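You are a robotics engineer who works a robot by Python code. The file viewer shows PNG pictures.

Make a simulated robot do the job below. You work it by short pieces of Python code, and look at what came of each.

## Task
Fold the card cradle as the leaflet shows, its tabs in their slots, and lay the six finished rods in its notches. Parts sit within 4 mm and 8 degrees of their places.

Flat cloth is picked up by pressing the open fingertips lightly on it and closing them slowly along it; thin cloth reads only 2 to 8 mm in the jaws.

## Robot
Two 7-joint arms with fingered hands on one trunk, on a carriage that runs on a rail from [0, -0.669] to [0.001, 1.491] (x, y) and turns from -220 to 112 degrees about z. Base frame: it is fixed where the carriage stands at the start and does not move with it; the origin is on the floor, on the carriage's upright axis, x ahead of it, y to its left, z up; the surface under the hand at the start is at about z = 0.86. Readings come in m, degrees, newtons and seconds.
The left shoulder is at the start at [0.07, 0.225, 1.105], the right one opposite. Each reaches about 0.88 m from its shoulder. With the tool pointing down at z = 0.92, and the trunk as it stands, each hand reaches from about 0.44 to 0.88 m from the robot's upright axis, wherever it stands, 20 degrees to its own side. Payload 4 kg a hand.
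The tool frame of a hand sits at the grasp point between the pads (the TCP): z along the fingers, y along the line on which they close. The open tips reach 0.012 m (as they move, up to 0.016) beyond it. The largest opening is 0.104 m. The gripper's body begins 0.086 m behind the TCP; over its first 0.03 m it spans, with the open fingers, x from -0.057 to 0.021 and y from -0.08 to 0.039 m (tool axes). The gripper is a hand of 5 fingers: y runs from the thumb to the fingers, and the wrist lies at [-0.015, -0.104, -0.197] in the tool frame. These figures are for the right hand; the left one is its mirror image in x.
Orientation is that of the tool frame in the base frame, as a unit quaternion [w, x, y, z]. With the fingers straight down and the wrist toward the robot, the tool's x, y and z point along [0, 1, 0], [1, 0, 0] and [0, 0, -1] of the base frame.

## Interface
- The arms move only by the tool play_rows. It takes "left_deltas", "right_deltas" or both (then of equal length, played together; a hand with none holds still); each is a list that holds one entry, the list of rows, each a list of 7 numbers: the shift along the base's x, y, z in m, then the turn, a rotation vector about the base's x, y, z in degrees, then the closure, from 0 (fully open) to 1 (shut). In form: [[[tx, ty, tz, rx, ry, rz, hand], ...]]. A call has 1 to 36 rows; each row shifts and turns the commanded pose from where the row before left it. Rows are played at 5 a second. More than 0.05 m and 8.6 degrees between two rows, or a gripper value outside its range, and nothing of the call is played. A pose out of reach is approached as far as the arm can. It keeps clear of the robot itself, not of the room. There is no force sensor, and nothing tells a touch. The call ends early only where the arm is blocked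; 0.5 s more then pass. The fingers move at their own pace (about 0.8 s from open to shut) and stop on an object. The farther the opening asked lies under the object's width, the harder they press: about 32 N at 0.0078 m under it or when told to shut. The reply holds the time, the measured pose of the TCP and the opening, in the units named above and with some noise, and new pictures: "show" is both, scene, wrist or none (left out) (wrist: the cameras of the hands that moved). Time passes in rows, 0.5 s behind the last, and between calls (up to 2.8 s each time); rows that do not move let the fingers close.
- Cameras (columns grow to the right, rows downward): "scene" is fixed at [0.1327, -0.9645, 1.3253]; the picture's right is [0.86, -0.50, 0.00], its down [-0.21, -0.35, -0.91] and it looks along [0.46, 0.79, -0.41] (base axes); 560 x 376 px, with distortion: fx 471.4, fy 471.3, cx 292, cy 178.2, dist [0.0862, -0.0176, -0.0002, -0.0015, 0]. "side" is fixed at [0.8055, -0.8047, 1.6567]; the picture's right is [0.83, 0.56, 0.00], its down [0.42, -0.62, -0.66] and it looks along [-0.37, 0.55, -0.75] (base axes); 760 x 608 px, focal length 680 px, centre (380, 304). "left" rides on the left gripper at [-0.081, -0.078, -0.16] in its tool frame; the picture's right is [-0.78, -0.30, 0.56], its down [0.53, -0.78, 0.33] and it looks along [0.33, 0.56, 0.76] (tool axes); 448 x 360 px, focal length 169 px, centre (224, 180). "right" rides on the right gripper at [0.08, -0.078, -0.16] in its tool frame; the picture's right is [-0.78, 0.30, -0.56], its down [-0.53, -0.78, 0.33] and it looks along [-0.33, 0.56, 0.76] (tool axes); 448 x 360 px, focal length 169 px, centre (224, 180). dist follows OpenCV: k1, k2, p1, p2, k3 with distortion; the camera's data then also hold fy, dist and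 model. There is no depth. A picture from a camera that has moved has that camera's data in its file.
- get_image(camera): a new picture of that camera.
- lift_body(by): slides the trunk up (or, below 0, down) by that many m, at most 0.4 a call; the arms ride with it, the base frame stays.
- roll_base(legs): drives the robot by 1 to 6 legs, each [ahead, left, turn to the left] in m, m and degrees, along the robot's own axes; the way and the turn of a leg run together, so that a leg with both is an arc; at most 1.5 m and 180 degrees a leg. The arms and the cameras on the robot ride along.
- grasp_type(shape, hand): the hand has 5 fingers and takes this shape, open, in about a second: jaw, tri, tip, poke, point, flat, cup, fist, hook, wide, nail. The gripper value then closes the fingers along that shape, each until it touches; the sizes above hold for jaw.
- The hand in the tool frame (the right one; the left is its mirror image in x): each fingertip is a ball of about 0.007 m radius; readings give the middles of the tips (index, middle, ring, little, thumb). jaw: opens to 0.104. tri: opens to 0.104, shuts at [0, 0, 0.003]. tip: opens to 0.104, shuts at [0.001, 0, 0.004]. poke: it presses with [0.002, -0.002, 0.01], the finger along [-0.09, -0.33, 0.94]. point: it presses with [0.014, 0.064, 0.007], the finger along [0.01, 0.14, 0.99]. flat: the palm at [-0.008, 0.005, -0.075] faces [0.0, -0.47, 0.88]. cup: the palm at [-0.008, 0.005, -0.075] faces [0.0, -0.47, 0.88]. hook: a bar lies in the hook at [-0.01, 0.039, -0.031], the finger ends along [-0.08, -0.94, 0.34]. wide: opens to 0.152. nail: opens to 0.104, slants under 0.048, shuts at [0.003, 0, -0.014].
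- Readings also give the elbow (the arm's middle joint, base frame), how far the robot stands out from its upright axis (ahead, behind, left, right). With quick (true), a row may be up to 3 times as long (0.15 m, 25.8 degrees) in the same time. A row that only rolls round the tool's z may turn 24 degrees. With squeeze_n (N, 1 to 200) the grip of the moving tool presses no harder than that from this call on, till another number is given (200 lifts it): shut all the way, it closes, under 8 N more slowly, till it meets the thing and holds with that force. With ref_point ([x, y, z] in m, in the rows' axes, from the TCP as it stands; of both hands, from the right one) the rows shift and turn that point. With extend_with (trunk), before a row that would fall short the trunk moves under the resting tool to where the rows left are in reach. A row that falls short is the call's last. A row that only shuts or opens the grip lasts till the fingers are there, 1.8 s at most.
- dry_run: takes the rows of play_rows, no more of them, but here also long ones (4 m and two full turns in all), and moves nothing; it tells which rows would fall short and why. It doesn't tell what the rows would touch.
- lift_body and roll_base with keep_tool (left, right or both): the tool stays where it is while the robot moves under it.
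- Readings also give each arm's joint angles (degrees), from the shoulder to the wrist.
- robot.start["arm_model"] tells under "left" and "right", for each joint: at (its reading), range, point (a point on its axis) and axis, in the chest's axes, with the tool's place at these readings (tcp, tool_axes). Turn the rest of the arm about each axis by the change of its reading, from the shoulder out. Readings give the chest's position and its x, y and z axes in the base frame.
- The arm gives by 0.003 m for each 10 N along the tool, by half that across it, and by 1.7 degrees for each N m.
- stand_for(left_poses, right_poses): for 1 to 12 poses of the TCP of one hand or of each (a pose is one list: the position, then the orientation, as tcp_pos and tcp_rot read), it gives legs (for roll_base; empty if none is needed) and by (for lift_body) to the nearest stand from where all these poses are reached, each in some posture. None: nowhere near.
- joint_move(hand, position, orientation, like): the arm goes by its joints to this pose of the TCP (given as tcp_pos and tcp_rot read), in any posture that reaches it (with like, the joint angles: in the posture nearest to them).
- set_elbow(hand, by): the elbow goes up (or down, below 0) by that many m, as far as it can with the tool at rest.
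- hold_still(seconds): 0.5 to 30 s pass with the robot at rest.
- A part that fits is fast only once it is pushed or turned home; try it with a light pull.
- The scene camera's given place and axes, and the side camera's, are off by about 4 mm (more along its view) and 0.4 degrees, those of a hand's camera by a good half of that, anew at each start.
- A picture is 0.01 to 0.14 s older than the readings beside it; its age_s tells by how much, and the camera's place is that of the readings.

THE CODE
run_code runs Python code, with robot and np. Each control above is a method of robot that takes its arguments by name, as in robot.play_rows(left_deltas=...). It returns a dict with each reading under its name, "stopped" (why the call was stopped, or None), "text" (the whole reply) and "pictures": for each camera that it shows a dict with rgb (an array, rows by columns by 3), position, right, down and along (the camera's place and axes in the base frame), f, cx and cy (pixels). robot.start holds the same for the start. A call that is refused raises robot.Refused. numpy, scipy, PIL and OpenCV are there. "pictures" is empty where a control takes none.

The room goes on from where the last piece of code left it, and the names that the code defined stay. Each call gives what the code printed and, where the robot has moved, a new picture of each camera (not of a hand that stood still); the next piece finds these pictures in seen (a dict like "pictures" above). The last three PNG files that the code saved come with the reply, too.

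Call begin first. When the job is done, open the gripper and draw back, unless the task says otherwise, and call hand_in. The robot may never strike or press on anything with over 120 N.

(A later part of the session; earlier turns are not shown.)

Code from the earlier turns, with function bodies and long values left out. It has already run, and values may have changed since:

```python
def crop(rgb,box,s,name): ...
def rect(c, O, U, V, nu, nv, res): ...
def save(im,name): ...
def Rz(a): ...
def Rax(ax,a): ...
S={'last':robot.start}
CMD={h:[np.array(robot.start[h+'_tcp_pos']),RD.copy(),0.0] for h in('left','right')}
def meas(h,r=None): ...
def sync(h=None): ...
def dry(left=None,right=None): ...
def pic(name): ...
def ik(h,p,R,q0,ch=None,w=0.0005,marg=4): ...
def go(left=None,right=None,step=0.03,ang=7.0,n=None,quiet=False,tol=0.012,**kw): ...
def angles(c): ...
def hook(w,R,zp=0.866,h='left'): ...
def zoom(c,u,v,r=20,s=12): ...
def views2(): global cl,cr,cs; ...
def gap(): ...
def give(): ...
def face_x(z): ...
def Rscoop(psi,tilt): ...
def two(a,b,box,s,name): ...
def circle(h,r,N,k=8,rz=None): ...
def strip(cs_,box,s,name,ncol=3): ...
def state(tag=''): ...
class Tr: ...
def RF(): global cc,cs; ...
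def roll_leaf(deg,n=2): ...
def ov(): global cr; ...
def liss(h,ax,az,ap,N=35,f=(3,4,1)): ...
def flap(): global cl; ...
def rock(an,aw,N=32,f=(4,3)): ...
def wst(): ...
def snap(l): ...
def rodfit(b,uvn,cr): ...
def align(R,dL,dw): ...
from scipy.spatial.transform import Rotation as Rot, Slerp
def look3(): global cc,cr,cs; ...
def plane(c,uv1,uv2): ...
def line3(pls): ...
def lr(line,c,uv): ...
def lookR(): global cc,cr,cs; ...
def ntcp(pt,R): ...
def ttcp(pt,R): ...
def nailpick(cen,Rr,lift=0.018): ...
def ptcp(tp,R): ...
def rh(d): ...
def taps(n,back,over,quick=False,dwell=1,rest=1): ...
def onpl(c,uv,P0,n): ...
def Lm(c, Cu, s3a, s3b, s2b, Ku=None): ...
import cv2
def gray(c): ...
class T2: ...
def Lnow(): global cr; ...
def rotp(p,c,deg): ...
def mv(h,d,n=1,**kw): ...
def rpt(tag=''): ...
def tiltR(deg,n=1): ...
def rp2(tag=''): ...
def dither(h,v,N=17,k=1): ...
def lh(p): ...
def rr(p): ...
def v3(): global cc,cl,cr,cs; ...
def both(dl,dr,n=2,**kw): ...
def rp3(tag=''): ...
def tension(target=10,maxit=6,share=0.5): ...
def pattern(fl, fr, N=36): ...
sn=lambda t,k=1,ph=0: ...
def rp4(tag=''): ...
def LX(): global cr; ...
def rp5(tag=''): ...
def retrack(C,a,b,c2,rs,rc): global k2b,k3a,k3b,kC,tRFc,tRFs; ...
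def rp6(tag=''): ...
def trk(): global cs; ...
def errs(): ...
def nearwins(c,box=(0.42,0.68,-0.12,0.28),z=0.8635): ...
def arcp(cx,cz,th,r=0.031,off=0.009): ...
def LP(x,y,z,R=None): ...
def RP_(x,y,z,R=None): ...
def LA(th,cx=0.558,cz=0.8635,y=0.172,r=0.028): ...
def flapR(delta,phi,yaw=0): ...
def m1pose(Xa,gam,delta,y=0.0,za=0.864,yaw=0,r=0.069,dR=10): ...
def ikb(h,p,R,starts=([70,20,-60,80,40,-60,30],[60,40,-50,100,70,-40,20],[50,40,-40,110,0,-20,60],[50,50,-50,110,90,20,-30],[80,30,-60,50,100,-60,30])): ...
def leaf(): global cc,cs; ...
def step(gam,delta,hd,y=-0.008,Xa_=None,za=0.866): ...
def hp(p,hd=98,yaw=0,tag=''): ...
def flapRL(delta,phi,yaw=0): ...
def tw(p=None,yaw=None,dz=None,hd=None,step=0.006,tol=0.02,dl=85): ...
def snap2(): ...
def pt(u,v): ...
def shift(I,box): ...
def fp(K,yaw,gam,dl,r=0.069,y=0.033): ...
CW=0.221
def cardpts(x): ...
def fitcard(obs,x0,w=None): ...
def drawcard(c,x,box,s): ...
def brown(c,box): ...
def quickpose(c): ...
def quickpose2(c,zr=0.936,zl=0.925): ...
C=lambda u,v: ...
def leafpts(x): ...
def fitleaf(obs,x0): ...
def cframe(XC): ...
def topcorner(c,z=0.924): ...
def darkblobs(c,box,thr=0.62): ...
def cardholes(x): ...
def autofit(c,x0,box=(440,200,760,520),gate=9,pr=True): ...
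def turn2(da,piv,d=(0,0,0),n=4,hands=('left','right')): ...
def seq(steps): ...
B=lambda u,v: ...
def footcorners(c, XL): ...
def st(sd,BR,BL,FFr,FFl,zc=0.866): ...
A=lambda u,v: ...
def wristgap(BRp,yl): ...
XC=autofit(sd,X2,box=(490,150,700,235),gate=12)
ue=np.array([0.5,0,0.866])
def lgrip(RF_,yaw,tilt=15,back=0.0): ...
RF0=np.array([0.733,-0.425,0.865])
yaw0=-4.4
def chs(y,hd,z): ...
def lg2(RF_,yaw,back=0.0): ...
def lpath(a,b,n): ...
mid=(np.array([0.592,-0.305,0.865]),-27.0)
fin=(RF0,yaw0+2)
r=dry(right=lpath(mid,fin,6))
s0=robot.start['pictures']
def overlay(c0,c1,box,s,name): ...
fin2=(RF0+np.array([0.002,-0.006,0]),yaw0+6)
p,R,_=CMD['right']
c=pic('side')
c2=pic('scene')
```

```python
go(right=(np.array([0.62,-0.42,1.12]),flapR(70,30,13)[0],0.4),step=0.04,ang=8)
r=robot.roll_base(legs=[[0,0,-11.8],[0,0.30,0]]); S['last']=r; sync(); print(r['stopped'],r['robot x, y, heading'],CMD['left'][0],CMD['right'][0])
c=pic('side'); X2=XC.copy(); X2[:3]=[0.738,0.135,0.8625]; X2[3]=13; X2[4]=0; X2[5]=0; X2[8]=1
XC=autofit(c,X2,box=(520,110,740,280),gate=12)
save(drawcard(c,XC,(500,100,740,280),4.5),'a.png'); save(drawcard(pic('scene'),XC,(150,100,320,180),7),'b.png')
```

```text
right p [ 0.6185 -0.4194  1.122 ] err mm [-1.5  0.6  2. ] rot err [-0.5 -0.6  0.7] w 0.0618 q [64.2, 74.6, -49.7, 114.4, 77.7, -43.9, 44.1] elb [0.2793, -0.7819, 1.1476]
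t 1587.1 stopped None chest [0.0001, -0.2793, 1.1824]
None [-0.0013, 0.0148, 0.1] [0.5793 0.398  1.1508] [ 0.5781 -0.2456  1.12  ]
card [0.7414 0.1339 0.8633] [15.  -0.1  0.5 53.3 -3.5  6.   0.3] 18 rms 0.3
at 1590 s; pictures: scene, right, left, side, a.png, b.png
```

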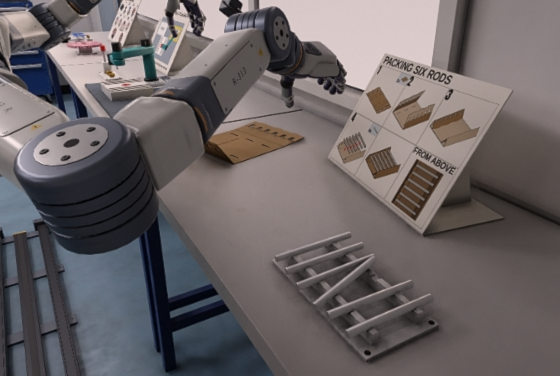

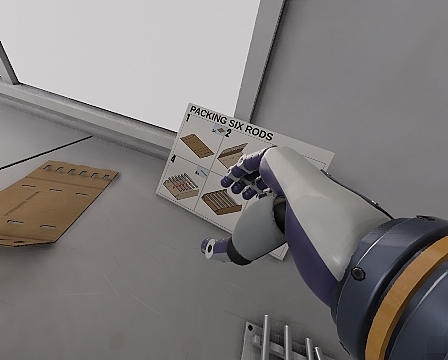

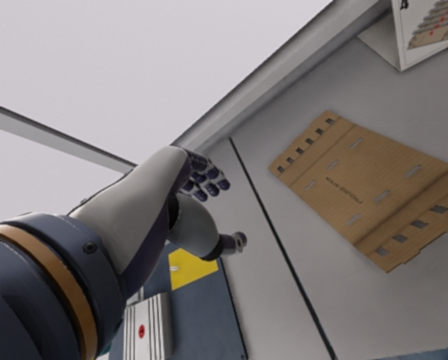

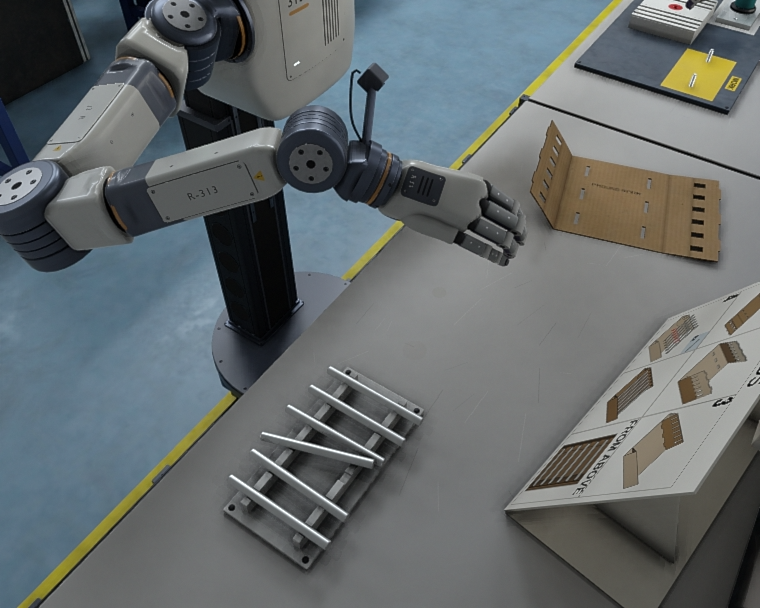

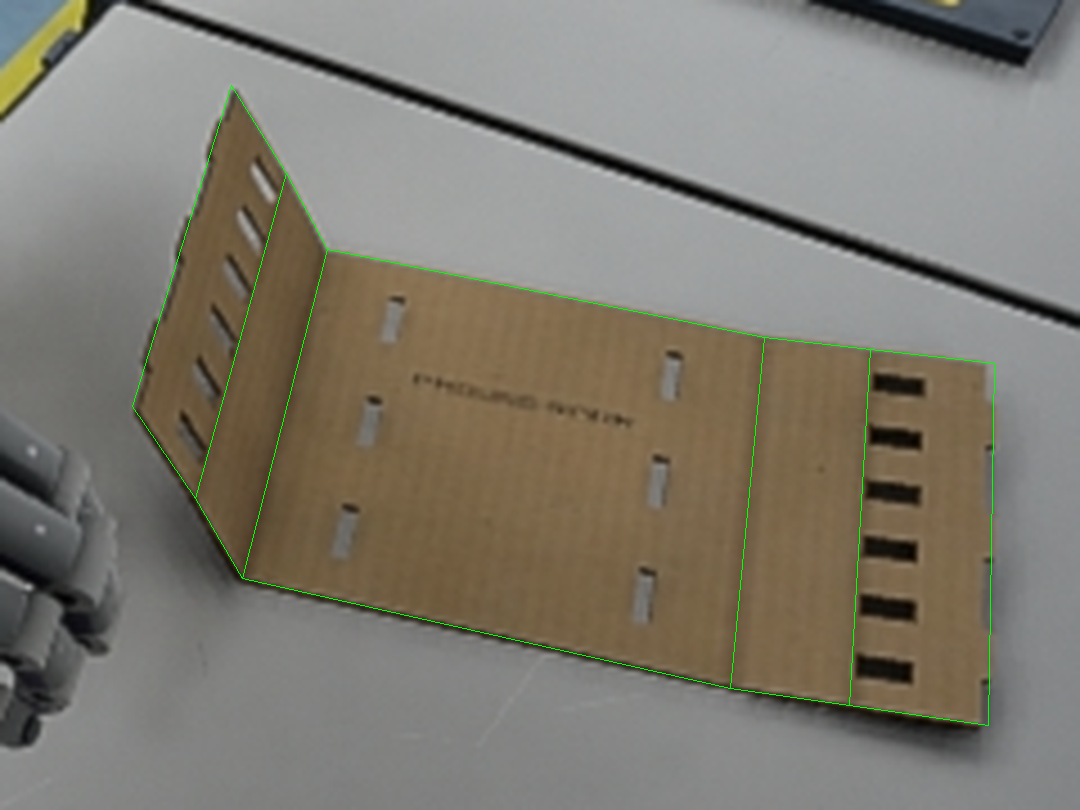

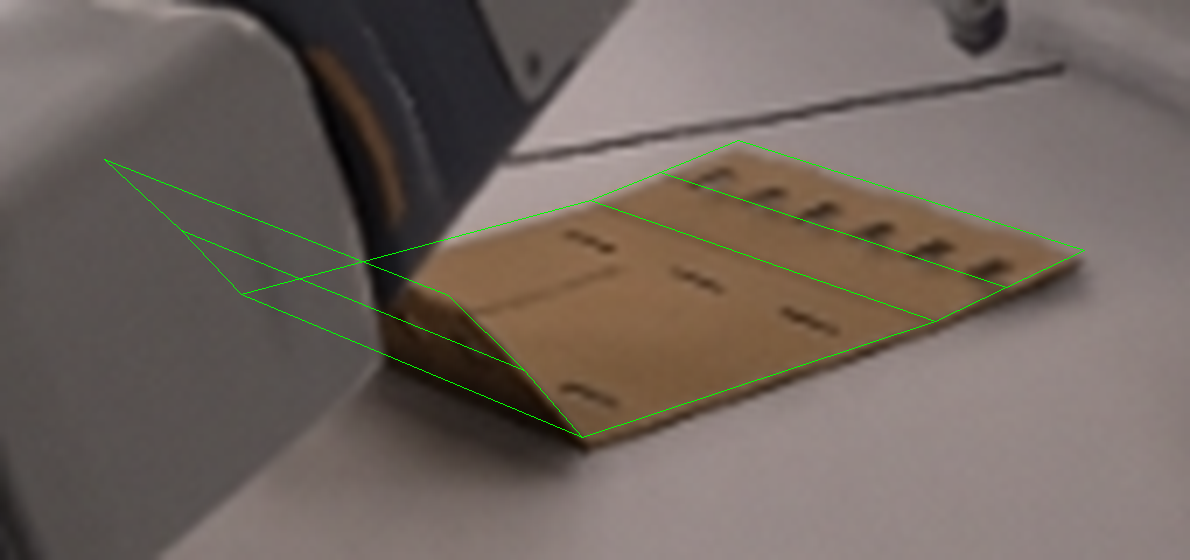

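```python
q=cardpts(XC); a_=(q['FFr']-q['Kr']); a_/=np.linalg.norm(a_); v_=(q['Kl']-q['Kr'])/CW
im=rect(c,q['Kr']-0.05*a_+0.231*v_,a_,-v_,620,964,0.00025).copy()
for s in range(-50,105,10):
    x=int((s+50)*4); cv2.line(im,(x,0),(x,12),(255,255,0),1); cv2.putText(im,str(s),(x-8,26),0,0.4,(255,255,0),1)
for s in range(0,225,10):
    y=int((231-s)*4); cv2.line(im,(0,y),(10,y),(255,255,0),1); cv2.putText(im,str(s),(12,y+4),0,0.4,(255,255,0),1)
save(im,'a.png')
XL=np.array([0.79,-0.003,0.865,-7.6,0,0])
sc=pic('scene'); XL=fitleaf([(c,'RF',(505,511)),(c,'TR',(695,491)),(sc,'TL',(384,53.5)),(sc,'TR',(512.5,88.5)),(sc,'L',(328.5,158)),(sc,'RF',(426,234))],XL)
XL0=fitleaf([(s0['side'],'RF',(503,516)),(s0['side'],'TR',(705,493)),(s0['side'],'L',(647.5,309)),(s0['scene'],'TL',(374.5,54)),(s0['scene'],'TR',(512,90)),(s0['scene'],'RF',(427,236))],XL)
for k in leafpts(XL): print(k,np.round(leafpts(XL)[k]-leafpts(XL0)[k],3))
Rl=Rz(XL[3]); im=rect(c,XL[:3]+Rl@(0.3*ue),Rl@np.array([0,-1.,0]),-Rl@ue,1058,750,0.0004); save(im,'b.png')
```

```text
leaf [ 0.8005 -0.005   0.8602] [-9.2 -0.8 -0.3] [ 0.1  1.7 -0.  -0.   0.4  0.   0.3 -0.9 -0.5  0.2 -2.6 -0.7]
leaf [ 0.7648 -0.0049  0.8641] [-4.3 -0.1  1.1] [ 0.8 -0.  -0.5  0.8 -0.3  1.1 -1.3 -0.   0.7 -0.9 -1.8 -1.3]
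L [ 0.036 -0.    -0.004]
RF [-0.001  0.004  0.001]
TL [ 0.028 -0.009 -0.   ]
TR [-0.008 -0.005  0.005]
BL [ 0.034 -0.016  0.001]
BR [-0.002 -0.012  0.006]
at 1590 s; pictures: a.png, b.png
```

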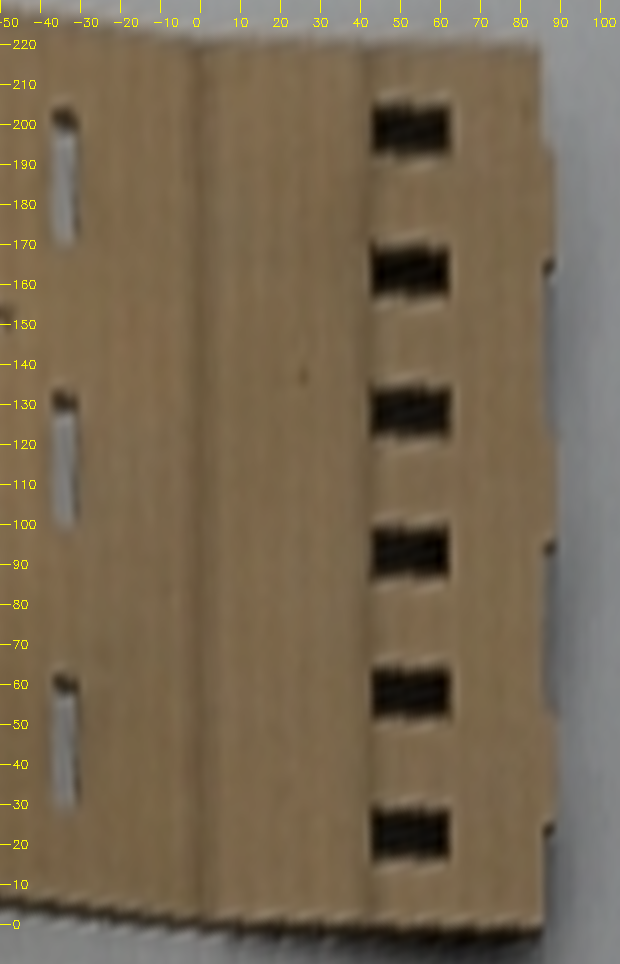

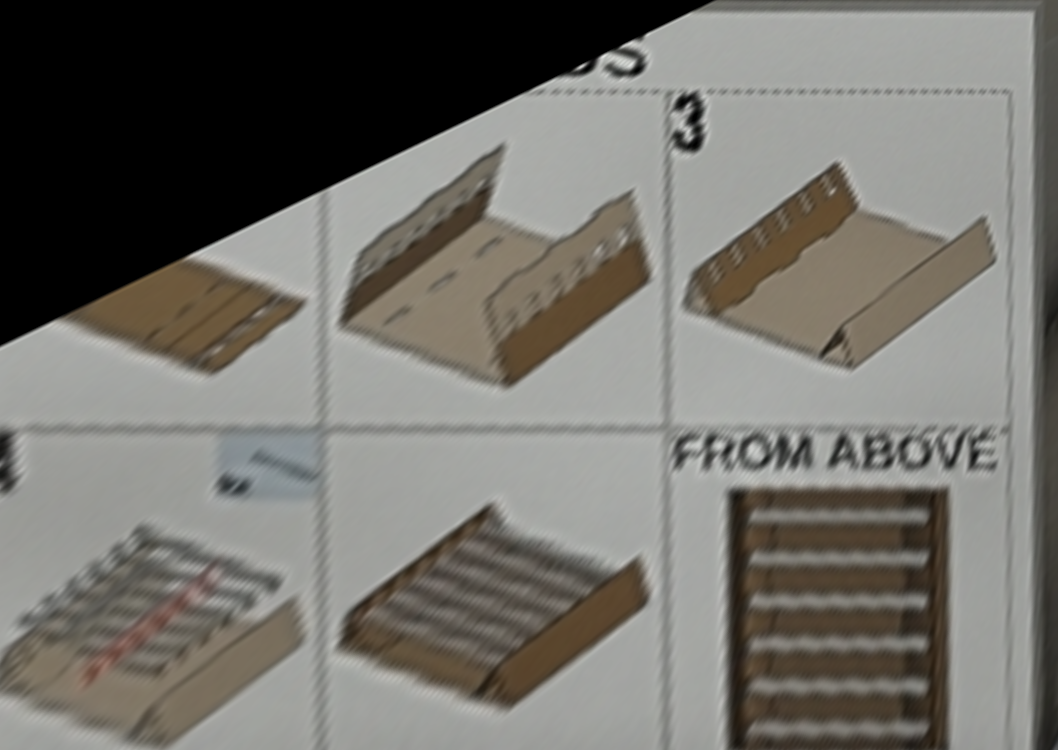

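```python
LW=0.042
def Apose(Nr,yaw,alpha,dflap,lead,yp=0.045,phi=25,s=0.036,side=1):
    # Nr: end of the base crease (y'=0); hinge on the wall at angle alpha; TCP on the flap at absolute angle dflap
    al,d=np.radians(alpha),np.radians(dflap)
    p=np.array(Nr)+Rz(yaw)@np.array([-LW*np.cos(al)-s*np.cos(d),yp,LW*np.sin(al)+s*np.sin(d)])
    return p,flapR(dflap+lead,phi*side,yaw)[0]
q=cardpts(XC); Nr=q['Nr'].copy(); print(Nr)
for yw in (15,0,-15):
    q0=S['last']['right_joint angles']; print('yaw',yw)
    q0=[60,40,-70,120,10,-50,100]
    for al,df,ld in [(53,50,0),(45,70,15),(35,95,15),(28,120,12),(22,140,10)]:
        p,R=Apose(Nr,yw,al,df,ld); o=ik('right',p,R,q0); q0=o[0]; print('  ',df,np.round(p,3),o)
```

```text
[0.56658886 0.08701374 0.86471825]
yaw 15
   50 [0.508 0.118 0.926] (array([ 48.4,  26.5, -82.3, 115.8, -22.2, -52.1,  95.2]), np.float64(0.0), np.float64(0.0), array([ 0.307, -0.343,  0.976]))
   70 [0.514 0.12  0.928] (array([ 63.1,  21.5, -76.1, 108.4,  35. , -64. ,  79. ]), np.float64(0.0), np.float64(0.0), array([ 0.361, -0.315,  1.04 ]))
   95 [0.525 0.122 0.925] (array([ 66.9,  13. , -69.5,  88.6,  63.1, -75.8,  66.1]), np.float64(0.0), np.float64(0.0), array([ 0.382, -0.267,  1.057]))
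   120 [0.537 0.126 0.916] (array([ 69.7,   1.8, -65.8,  61.2,  77.4, -88.7,  55.1]), np.float64(0.0), np.float64(0.0), array([ 0.392, -0.201,  1.072]))
   140 [0.544 0.128 0.904] (array([ 76.1, -16.4, -63.3,  17.3,  82. , -98.6,  37.2]), np.float64(0.0), np.float64(0.0), array([ 0.384, -0.095,  1.114]))
yaw 0
   50 [0.518 0.132 0.926] (array([ 49.2,  16.3, -85.8, 111.9, -27.2, -73.5,  99.2]), np.float64(0.0), np.float64(0.0), array([ 0.323, -0.285,  0.966]))
   70 [0.525 0.132 0.928] (array([ 55.4,  13. , -69.6, 107.1,  20.7, -79.7,  87.3]), np.float64(0.0), np.float64(0.0), array([ 0.351, -0.267,  0.997]))
   95 [0.535 0.132 0.925] (array([ 58.2,   7.4, -59.3,  90.1,  46.4, -86.1,  77.8]), np.float64(0.0), np.float64(0.0), array([ 0.364, -0.236,  1.012]))
   120 [0.548 0.132 0.916] (array([ 61.6,  -0. , -52.7,  66.4,  61.3, -93.3,  68.6]), np.float64(0.0), np.float64(0.0), array([ 0.375, -0.193,  1.031]))
   140 [0.555 0.132 0.904] (array([ 67.6,  -9.4, -48.5,  36.4,  68.8, -98.6,  57.7]), np.float64(0.0), np.float64(0.0), array([ 0.383, -0.138,  1.067]))
yaw -15
   50 [0.531 0.143 0.926] (array([ 51. ,   5.4, -88.2, 103.2, -28.9, -91.2, 103. ]), np.float64(0.0), np.float64(0.0), array([ 0.335, -0.221,  0.968]))
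   70 [0.538 0.141 0.928] (array([ 50.9,   4. , -66.2, 102.3,   8.3, -91.9,  93.9]), np.float64(0.0), np.float64(0.0), array([ 0.34 , -0.214,  0.974]))
   95 [0.548 0.139 0.925] (array([ 51.9,   0.7, -52. ,  89.9,  30.9, -94.5,  86.9]), np.float64(0.0), np.float64(0.0), array([ 0.346, -0.197,  0.982]))
   120 [0.56  0.135 0.916] (array([ 54.6,  -3.5, -42. ,  71.1,  46.1, -97.6,  80. ]), np.float64(0.0), np.float64(0.0), array([ 0.355, -0.174,  0.998]))
   140 [0.567 0.133 0.904] (array([ 59.2,  -8.1, -35.5,  49.1,  55.2, -99.8,  72.9]), np.float64(0.0), np.float64(0.0), array([ 0.366, -0.149,  1.025]))
at 1590 s; pictures: none, as the robot has not moved
```

```python
r=robot.roll_base(legs=[[0,0.17,0]]); S['last']=r; sync(); print(r['stopped'],r['robot x, y, heading'])
yw=XC[3]
p,R=Apose(Nr,yw,53.5,50,0)
RLo=flapR(65,0,-65)[0]; pLo=np.array([0.56,0.47,1.01])
wl=[(pLo,RLo,0.4)]; wr=[(p-0.05*R[:,2]+np.array([0,0,0.03]),R,0.45)]
r=dry(left=wl,right=wr)
if 'every row' in r['text']: go(left=wl,right=wr,step=0.035,ang=7)
```

```text
None [-0.0001, 0.1882, 0.2]
every row is in reach
left fingertips at the last pose, as now bent (base frame): [[0.566, 0.439, 1.021], [0.582, 0.445, 1.021], [0.596, 0.453, 1.025], [0.609, 0.463, 1.036], [0.546, 0.497, 0.993]]
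right fingertips at the last pose, as now bent (base frame): [[0.514, 0.103, 1.015], [0.522, 0.089, 1.01], [0.529, 0.075, 1.006], [0.532, 0.054, 1.012], [0.46, 0.083, 0.964]]
left p [0.558  0.469  1.0102] err mm [-2.  -1.   0.2] rot err [-0.1 -0.4  0. ] w 0.0606 q [44.9, 64.8, -36.1, 93.0, 120.9, -60.5, -55.9] elb [0.1909, 0.7143, 1.0823]
right p [0.4877 0.0873 0.9903] err mm [ 1.9 -2.8 -0.5] rot err [ 0.1  0.  -0.2] w 0.0573 q [26.6, 60.5, -47.9, 135.6, 0.4, -31.9, 78.9] elb [0.1636, -0.3302, 1.025]
t 1595.0 stopped None chest [-0.0013, 0.1855, 1.1827]
at 1595 s; pictures: scene, right, left, side
```

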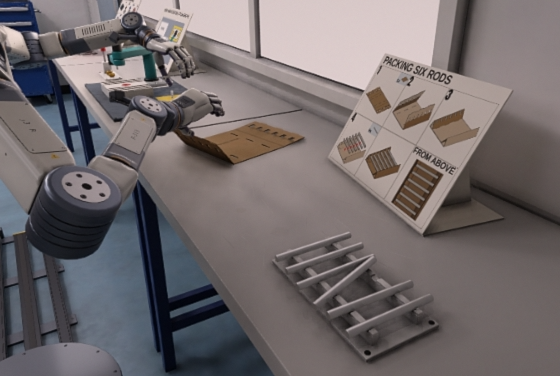

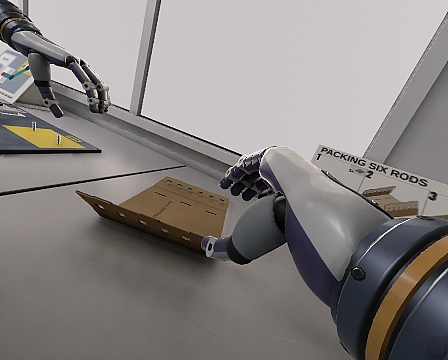

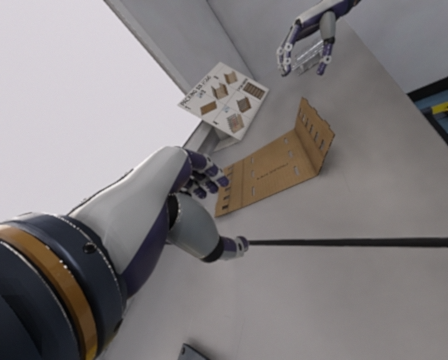

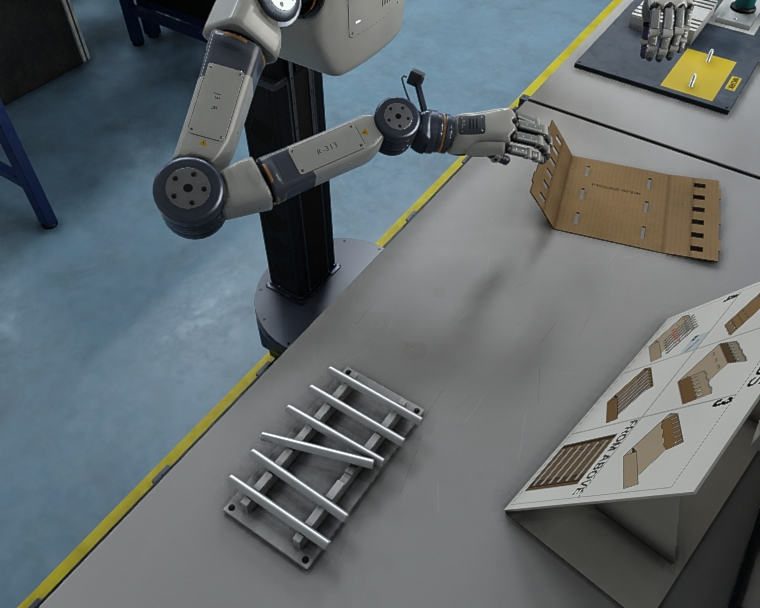

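```python
save(drawcard(seen['right'],XC,(60,160,250,270),6),'a.png'); save(drawcard(seen['left'],XC,(200,85,350,230),6),'b.png')
```

```text
at 1595 s; pictures: a.png, b.png
```

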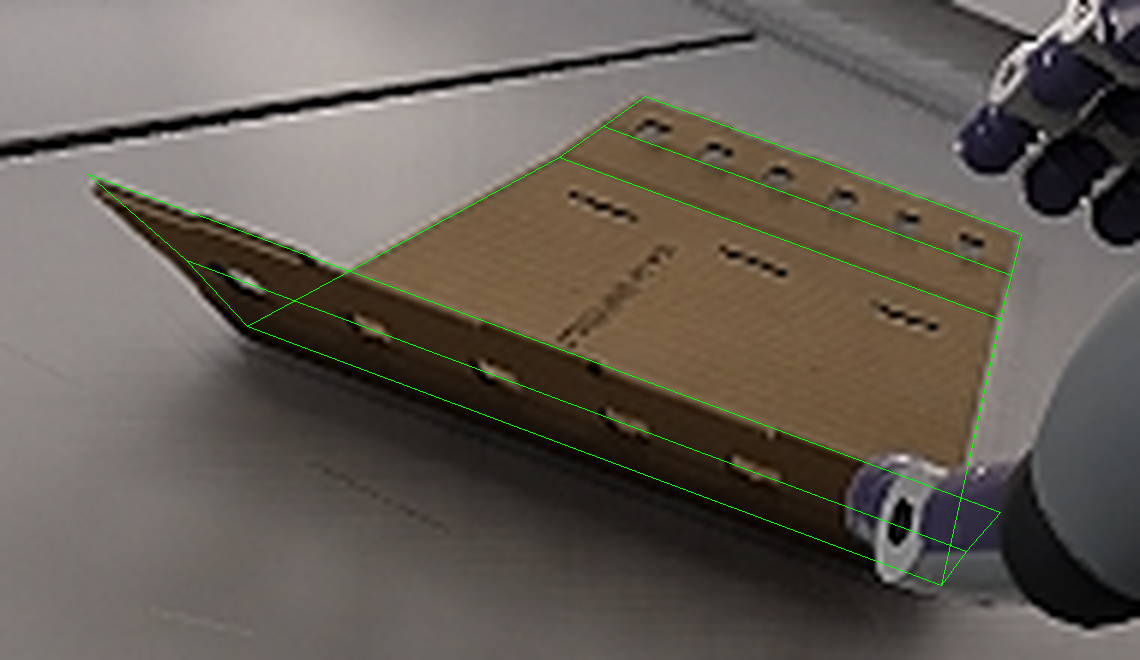

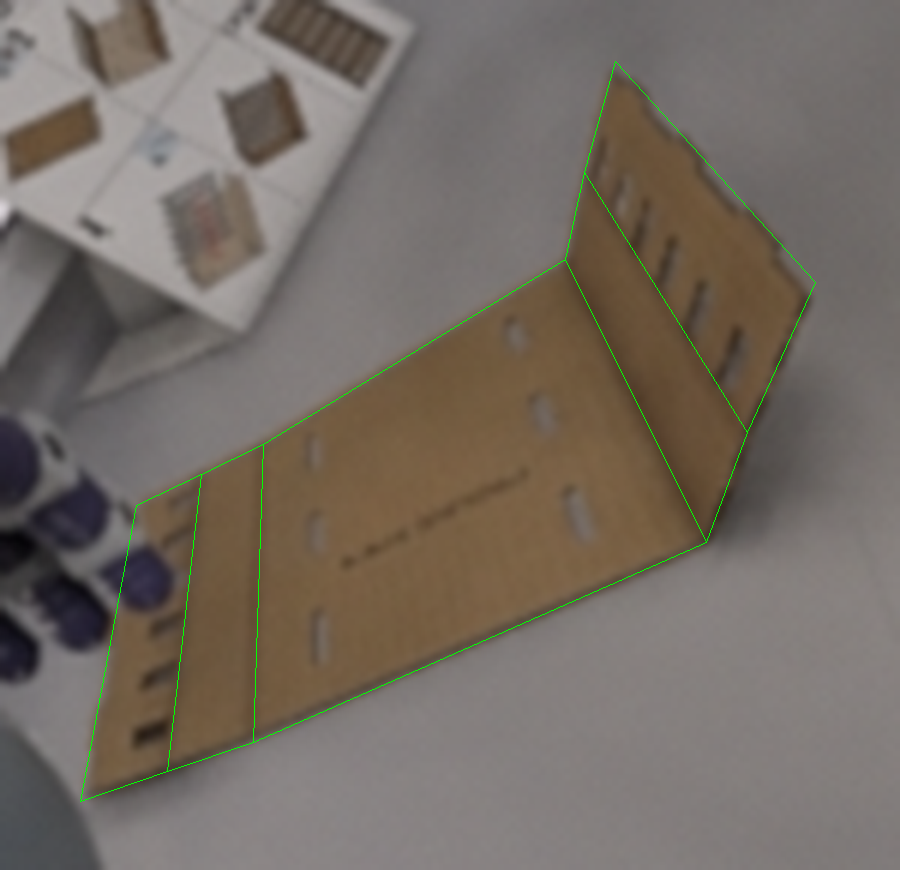

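```python
def resync(h):
    # average several readings for a low-noise estimate of the resting pose
    ps=[];Rs=[]
    for i in range(4):
        S['last']=robot.hold_still(seconds=0.5); p,R=meas(h); ps.append(p); Rs.append(R)
    CMD[h][0]=np.mean(ps,0); CMD[h][1]=Rot.from_matrix(Rs).mean().as_matrix()
resync('right')
Nr0=Nr-np.array([0,0,0.002])
p,R=Apose(Nr0,yw,53.5,50,0,s=0.035)
go(right=(p-0.03*R[:,2],R,0.45),n=3,quiet=True); go(right=(p,R,0.45),n=3,quiet=True); go(right=(p,R,0.85),n=3,quiet=True); go(right=(p,R,1.0),n=1)
print(S['last']['right_fingertips'])
ims=[];imsl=[]
def snap3(): ims.append(pic('side')); imsl.append(pic('left'))
snap3()
AS=[53.5,50,0]
def Amove(al,df,ld,h='right',side=1,yp=0.045,phi=25):
    global AS
    n=int(max(2,abs(df+ld-AS[1]-AS[2])/4,abs(al-AS[0])/4)); w=[]
    for s_ in np.linspace(0,1,n+1)[1:]:
        v=np.array(AS)+(np.array([al,df,ld])-AS)*s_; w.append(Apose(Nr0,yw,*v,s=0.035,side=side,yp=yp,phi=phi)+(1.0,))
    go(**{h:w},step=0.03,ang=8,quiet=True,tol=0.02); AS=[al,df,ld]; print(AS,errs(),S['last'][h+'_gripper_width'],S['last'][h+'_elbow'])
Amove(45,70,12); snap3()
Amove(38,92,15); snap3()
strip(imsl,(200,60,370,230),3,'a.png',3); strip(ims,(480,80,740,280),2,'b.png',3)
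```

```text
right p [0.5077 0.1209 0.9251] err mm [-1.4  2.7  1.8] rot err [-0.  -0.1 -0.1] w 0.0 q [21.2, 49.3, -49.7, 125.5, -8.9, -28.0, 76.2] elb [0.1691, -0.286, 0.9676]
t 1603.2 stopped None chest [-0.0012, 0.1857, 1.1827]
[[0.0053, 0.0062, 0.0039], [-0.0111, 0.005, 0.0031], [-0.0283, 0.0045, 0.0001], [-0.0416, 0.0021, -0.0128], [0.0013, -0.0064, 0.0017]]
[45, 70, 12] [array([-1.9, -0.8, -0.3]), array([-1.4,  2.8,  1.3])] 0.0 [0.2661, -0.286, 1.0528]
[38, 92, 15] [array([-2.2, -0.8,  0.3]), array([-0.2,  1.5,  2.4])] 0.0 [0.3195, -0.2428, 1.0725]
at 1607 s; pictures: scene, right, side, a.png, b.png
```

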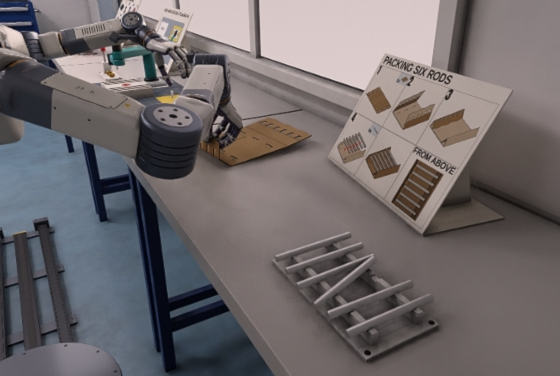

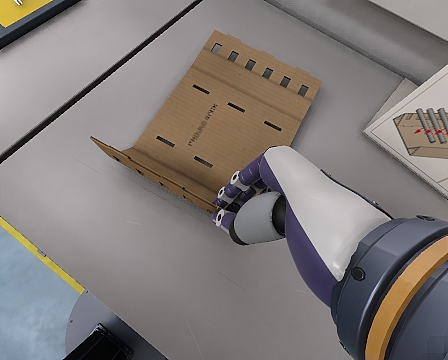

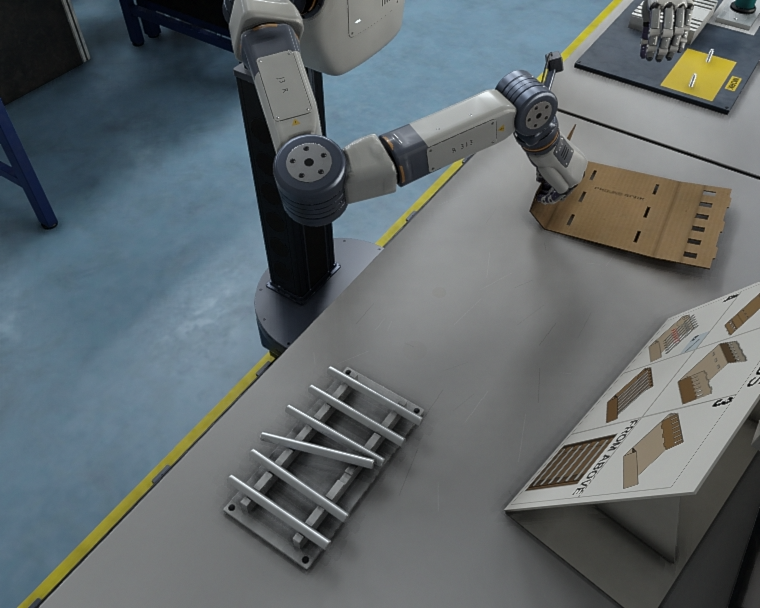

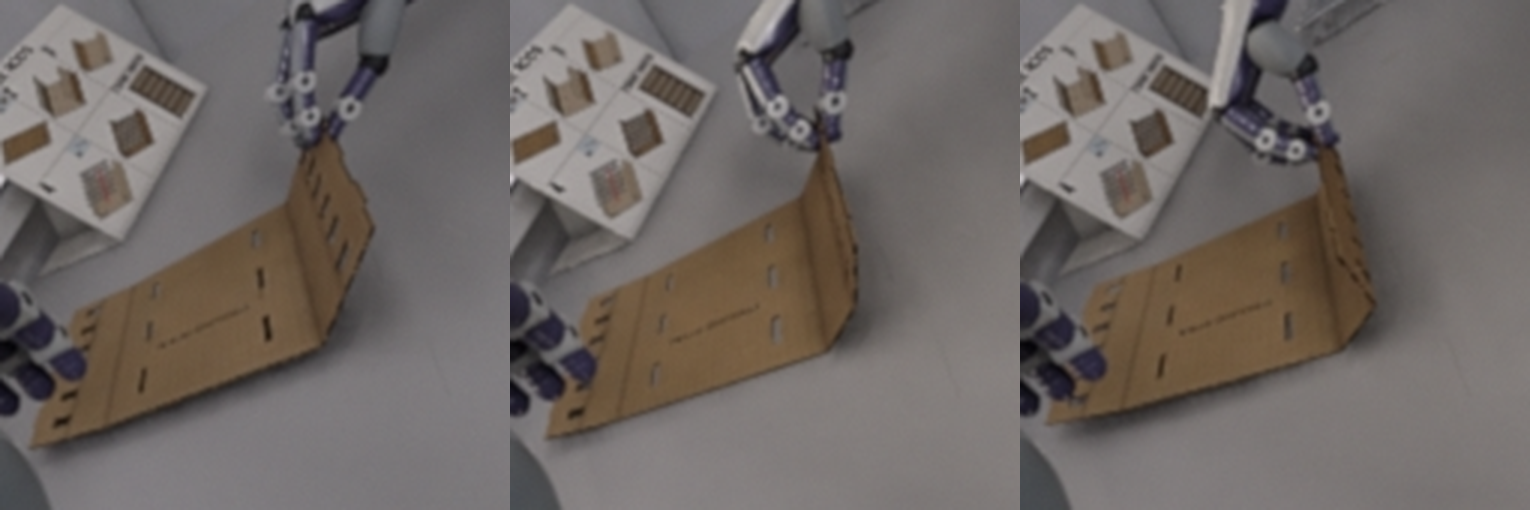

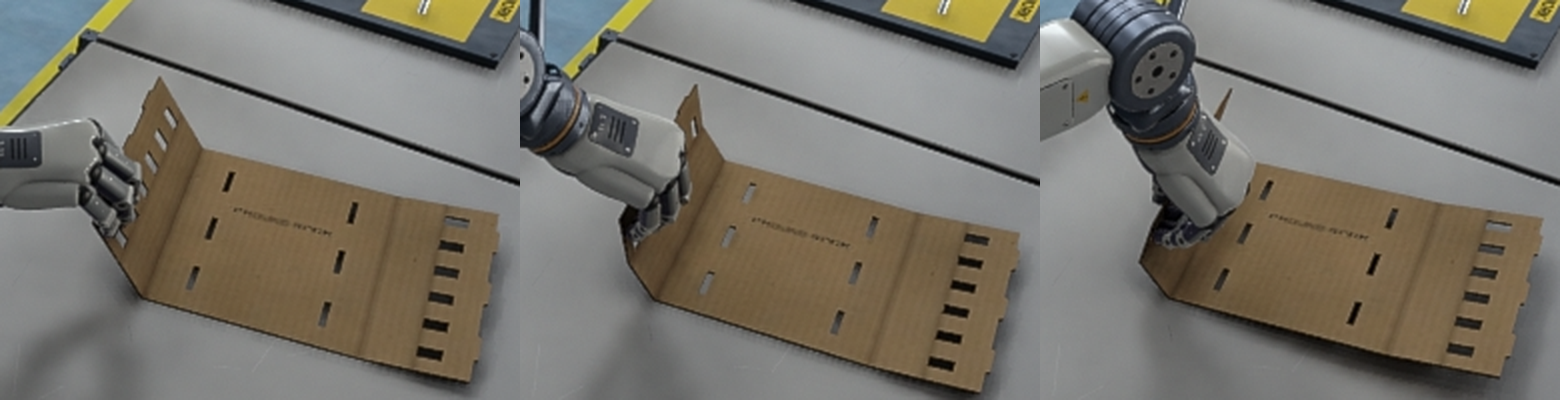

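```python
def profile(c,O,yaw,x0=-0.07,x1=0.12,z1=0.10,res=0.0004):
    # picture of the vertical plane through O (base crease end) across the creases; inward to the right
    U=Rz(yaw)@np.array([1.,0,0]); O=np.array([O[0],O[1],0.86])
    nu,nv=int((x1-x0)/res),int((z1+0.02)/res)
    im=rect(c,O+x0*U+np.array([0,0,z1]),U,[0,0,-1],nu,nv,res).copy()
    for x in np.arange(np.ceil(x0/0.02)*0.02,x1,0.02):
        for z in np.arange(0,z1,0.02): cv2.drawMarker(im,(int(round((x-x0)/res)),int(round((z1-z)/res))),(0,255,0),cv2.MARKER_CROSS,5,1)
        cv2.putText(im,'%d'%round(x*1000),(int((x-x0)/res)-8,nv-6),0,0.4,(255,255,0),1)
    return im
Amove(32,112,14); snap3()
Amove(27,130,10); snap3()
out=[]
X2=XC.copy()
for i in range(1,5):
    X2[5]=-[0,0,4,10,15][i]; X2[2]=0.8635+0.181*np.sin(np.radians(-X2[5]))
    Ol=Nr+Rz(yw)@np.array([0,CW,0]); out.append(profile(imsl[i],Ol,yw-3))
save(np.vstack([np.hstack(out[:2]),np.hstack(out[2:])]),'a.png'); strip(ims[-2:],(480,80,760,280),2.6,'b.png',2); strip(imsl[-2:],(200,60,370,230),4,'c.png',2)
```

```text
[32, 112, 14] [array([-2.6,  1.3, -0.4]), array([-1.4,  2.9,  2.6])] 0.0 [0.3557, -0.1954, 1.0822]
[27, 130, 10] [array([-2.1,  0.8, -0.5]), array([-1.9,  1.9,  1.5])] 0.0 [0.377, -0.1524, 1.0841]
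at 1609 s; pictures: scene, right, side, a.png, b.png, c.png
```

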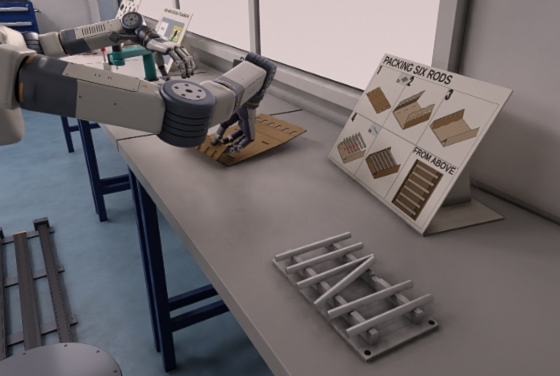

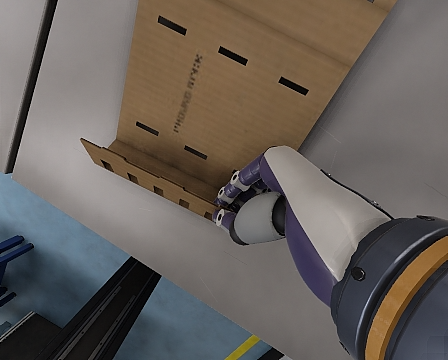

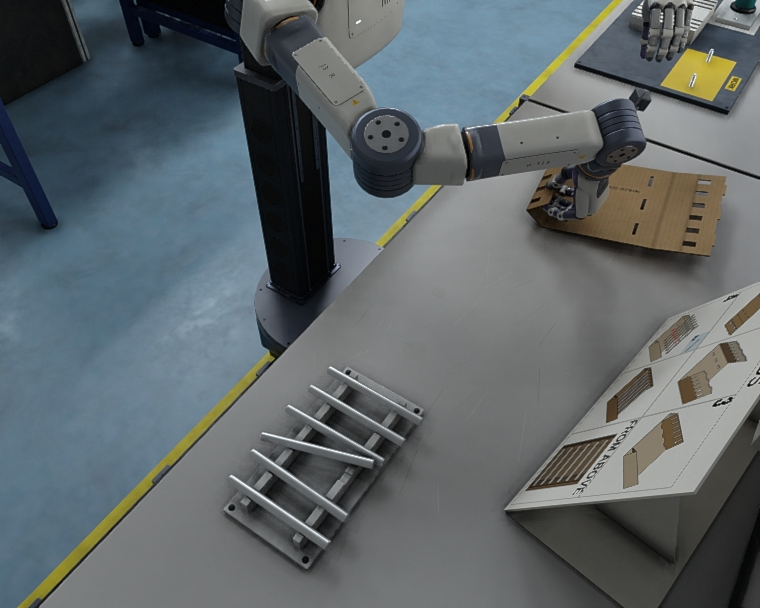

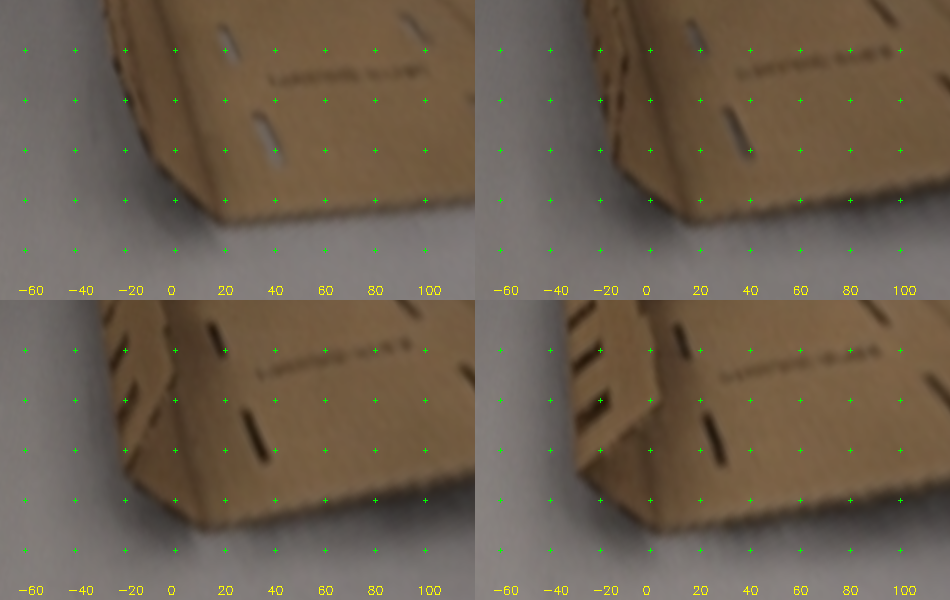

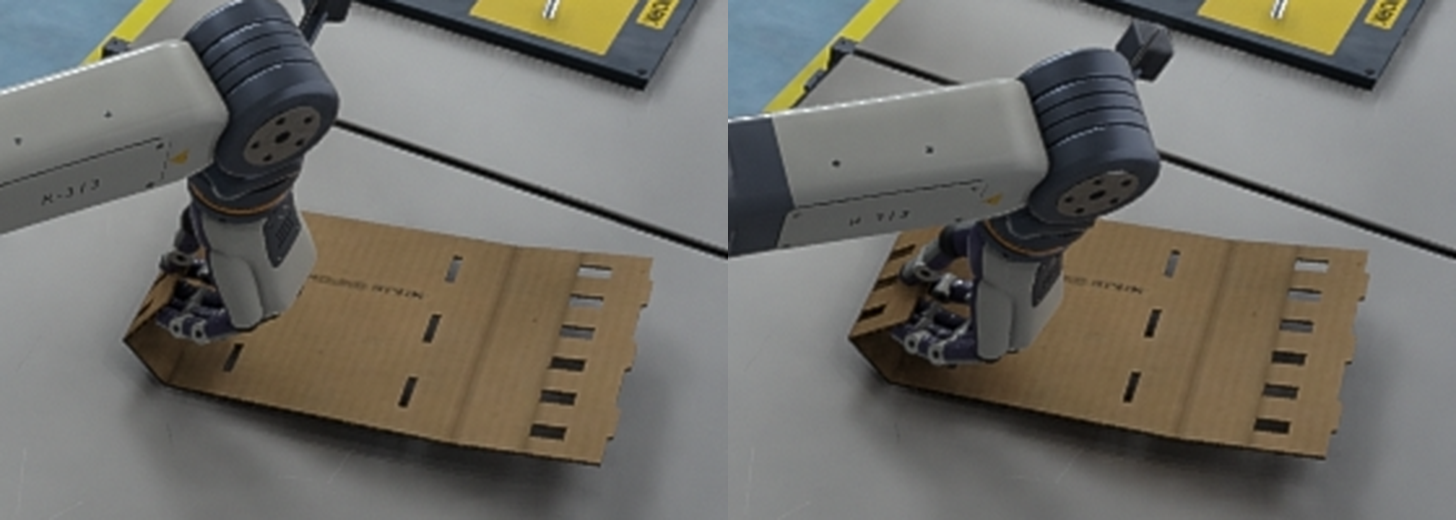

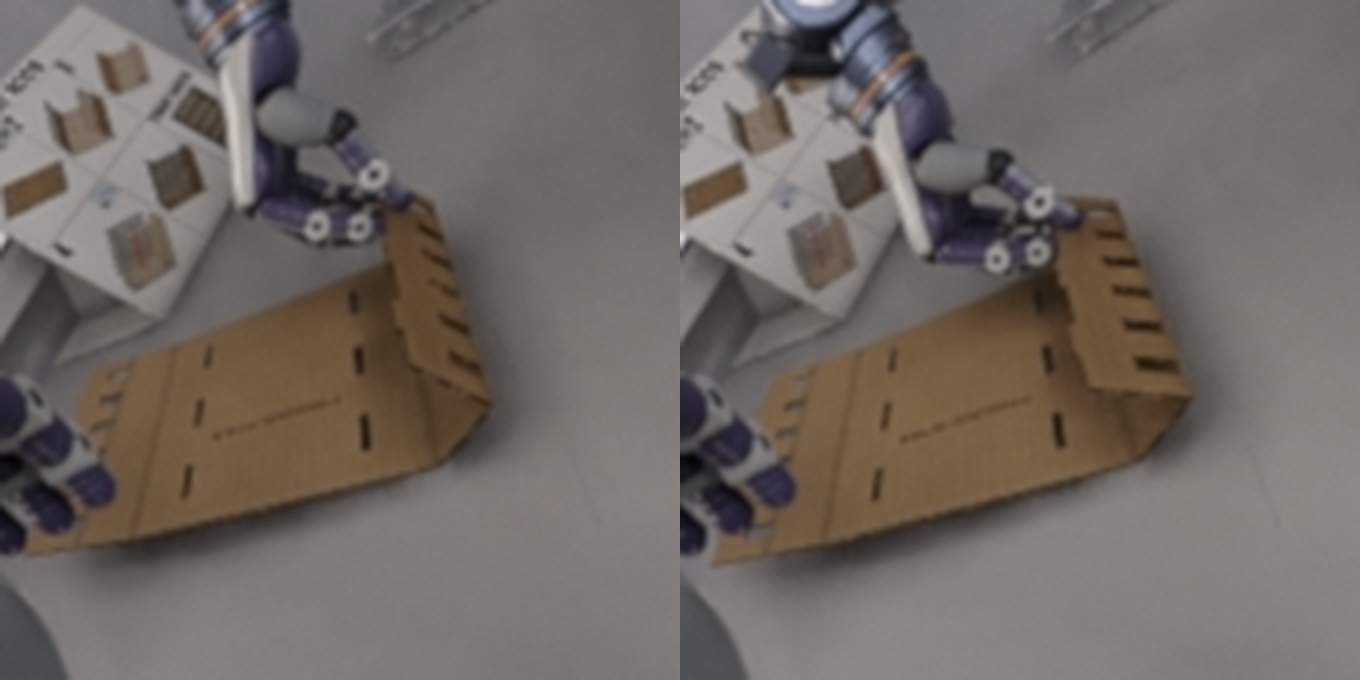

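```python
Amove(24,144,5); snap3()
Amove(21,152,3); snap3()
out=[profile(c_,Ol,yw) for c_ in imsl[-2:]]
save(np.hstack(out),'a.png'); strip(ims[-2:],(480,80,760,280),2.6,'b.png',2); strip(imsl[-2:],(200,60,370,230),4,'c.png',2)
print(S['last']['right_joint angles'],S['last']['right_fingertips'])
```

```text
[24, 144, 5] [array([-2.3,  0.9, -0.5]), array([-2.9,  1.9,  3.9])] 0.0 [0.3885, -0.1112, 1.0869]
[21, 152, 3] [array([-2.2,  1.2, -0.7]), array([-0.2,  2.5,  4. ])] 0.0 [0.3968, -0.0804, 1.0899]
[73.2, 10.3, -73.2, 42.3, 96.0, -104.6, 38.2] [[0.0052, 0.0048, 0.0042], [-0.0112, 0.004, 0.0039], [-0.0283, 0.0034, 0.0001], [-0.0434, 0.0034, -0.0132], [-0.0005, -0.0063, 0.0018]]
at 1611 s; pictures: scene, right, side, a.png, b.png, c.png
```

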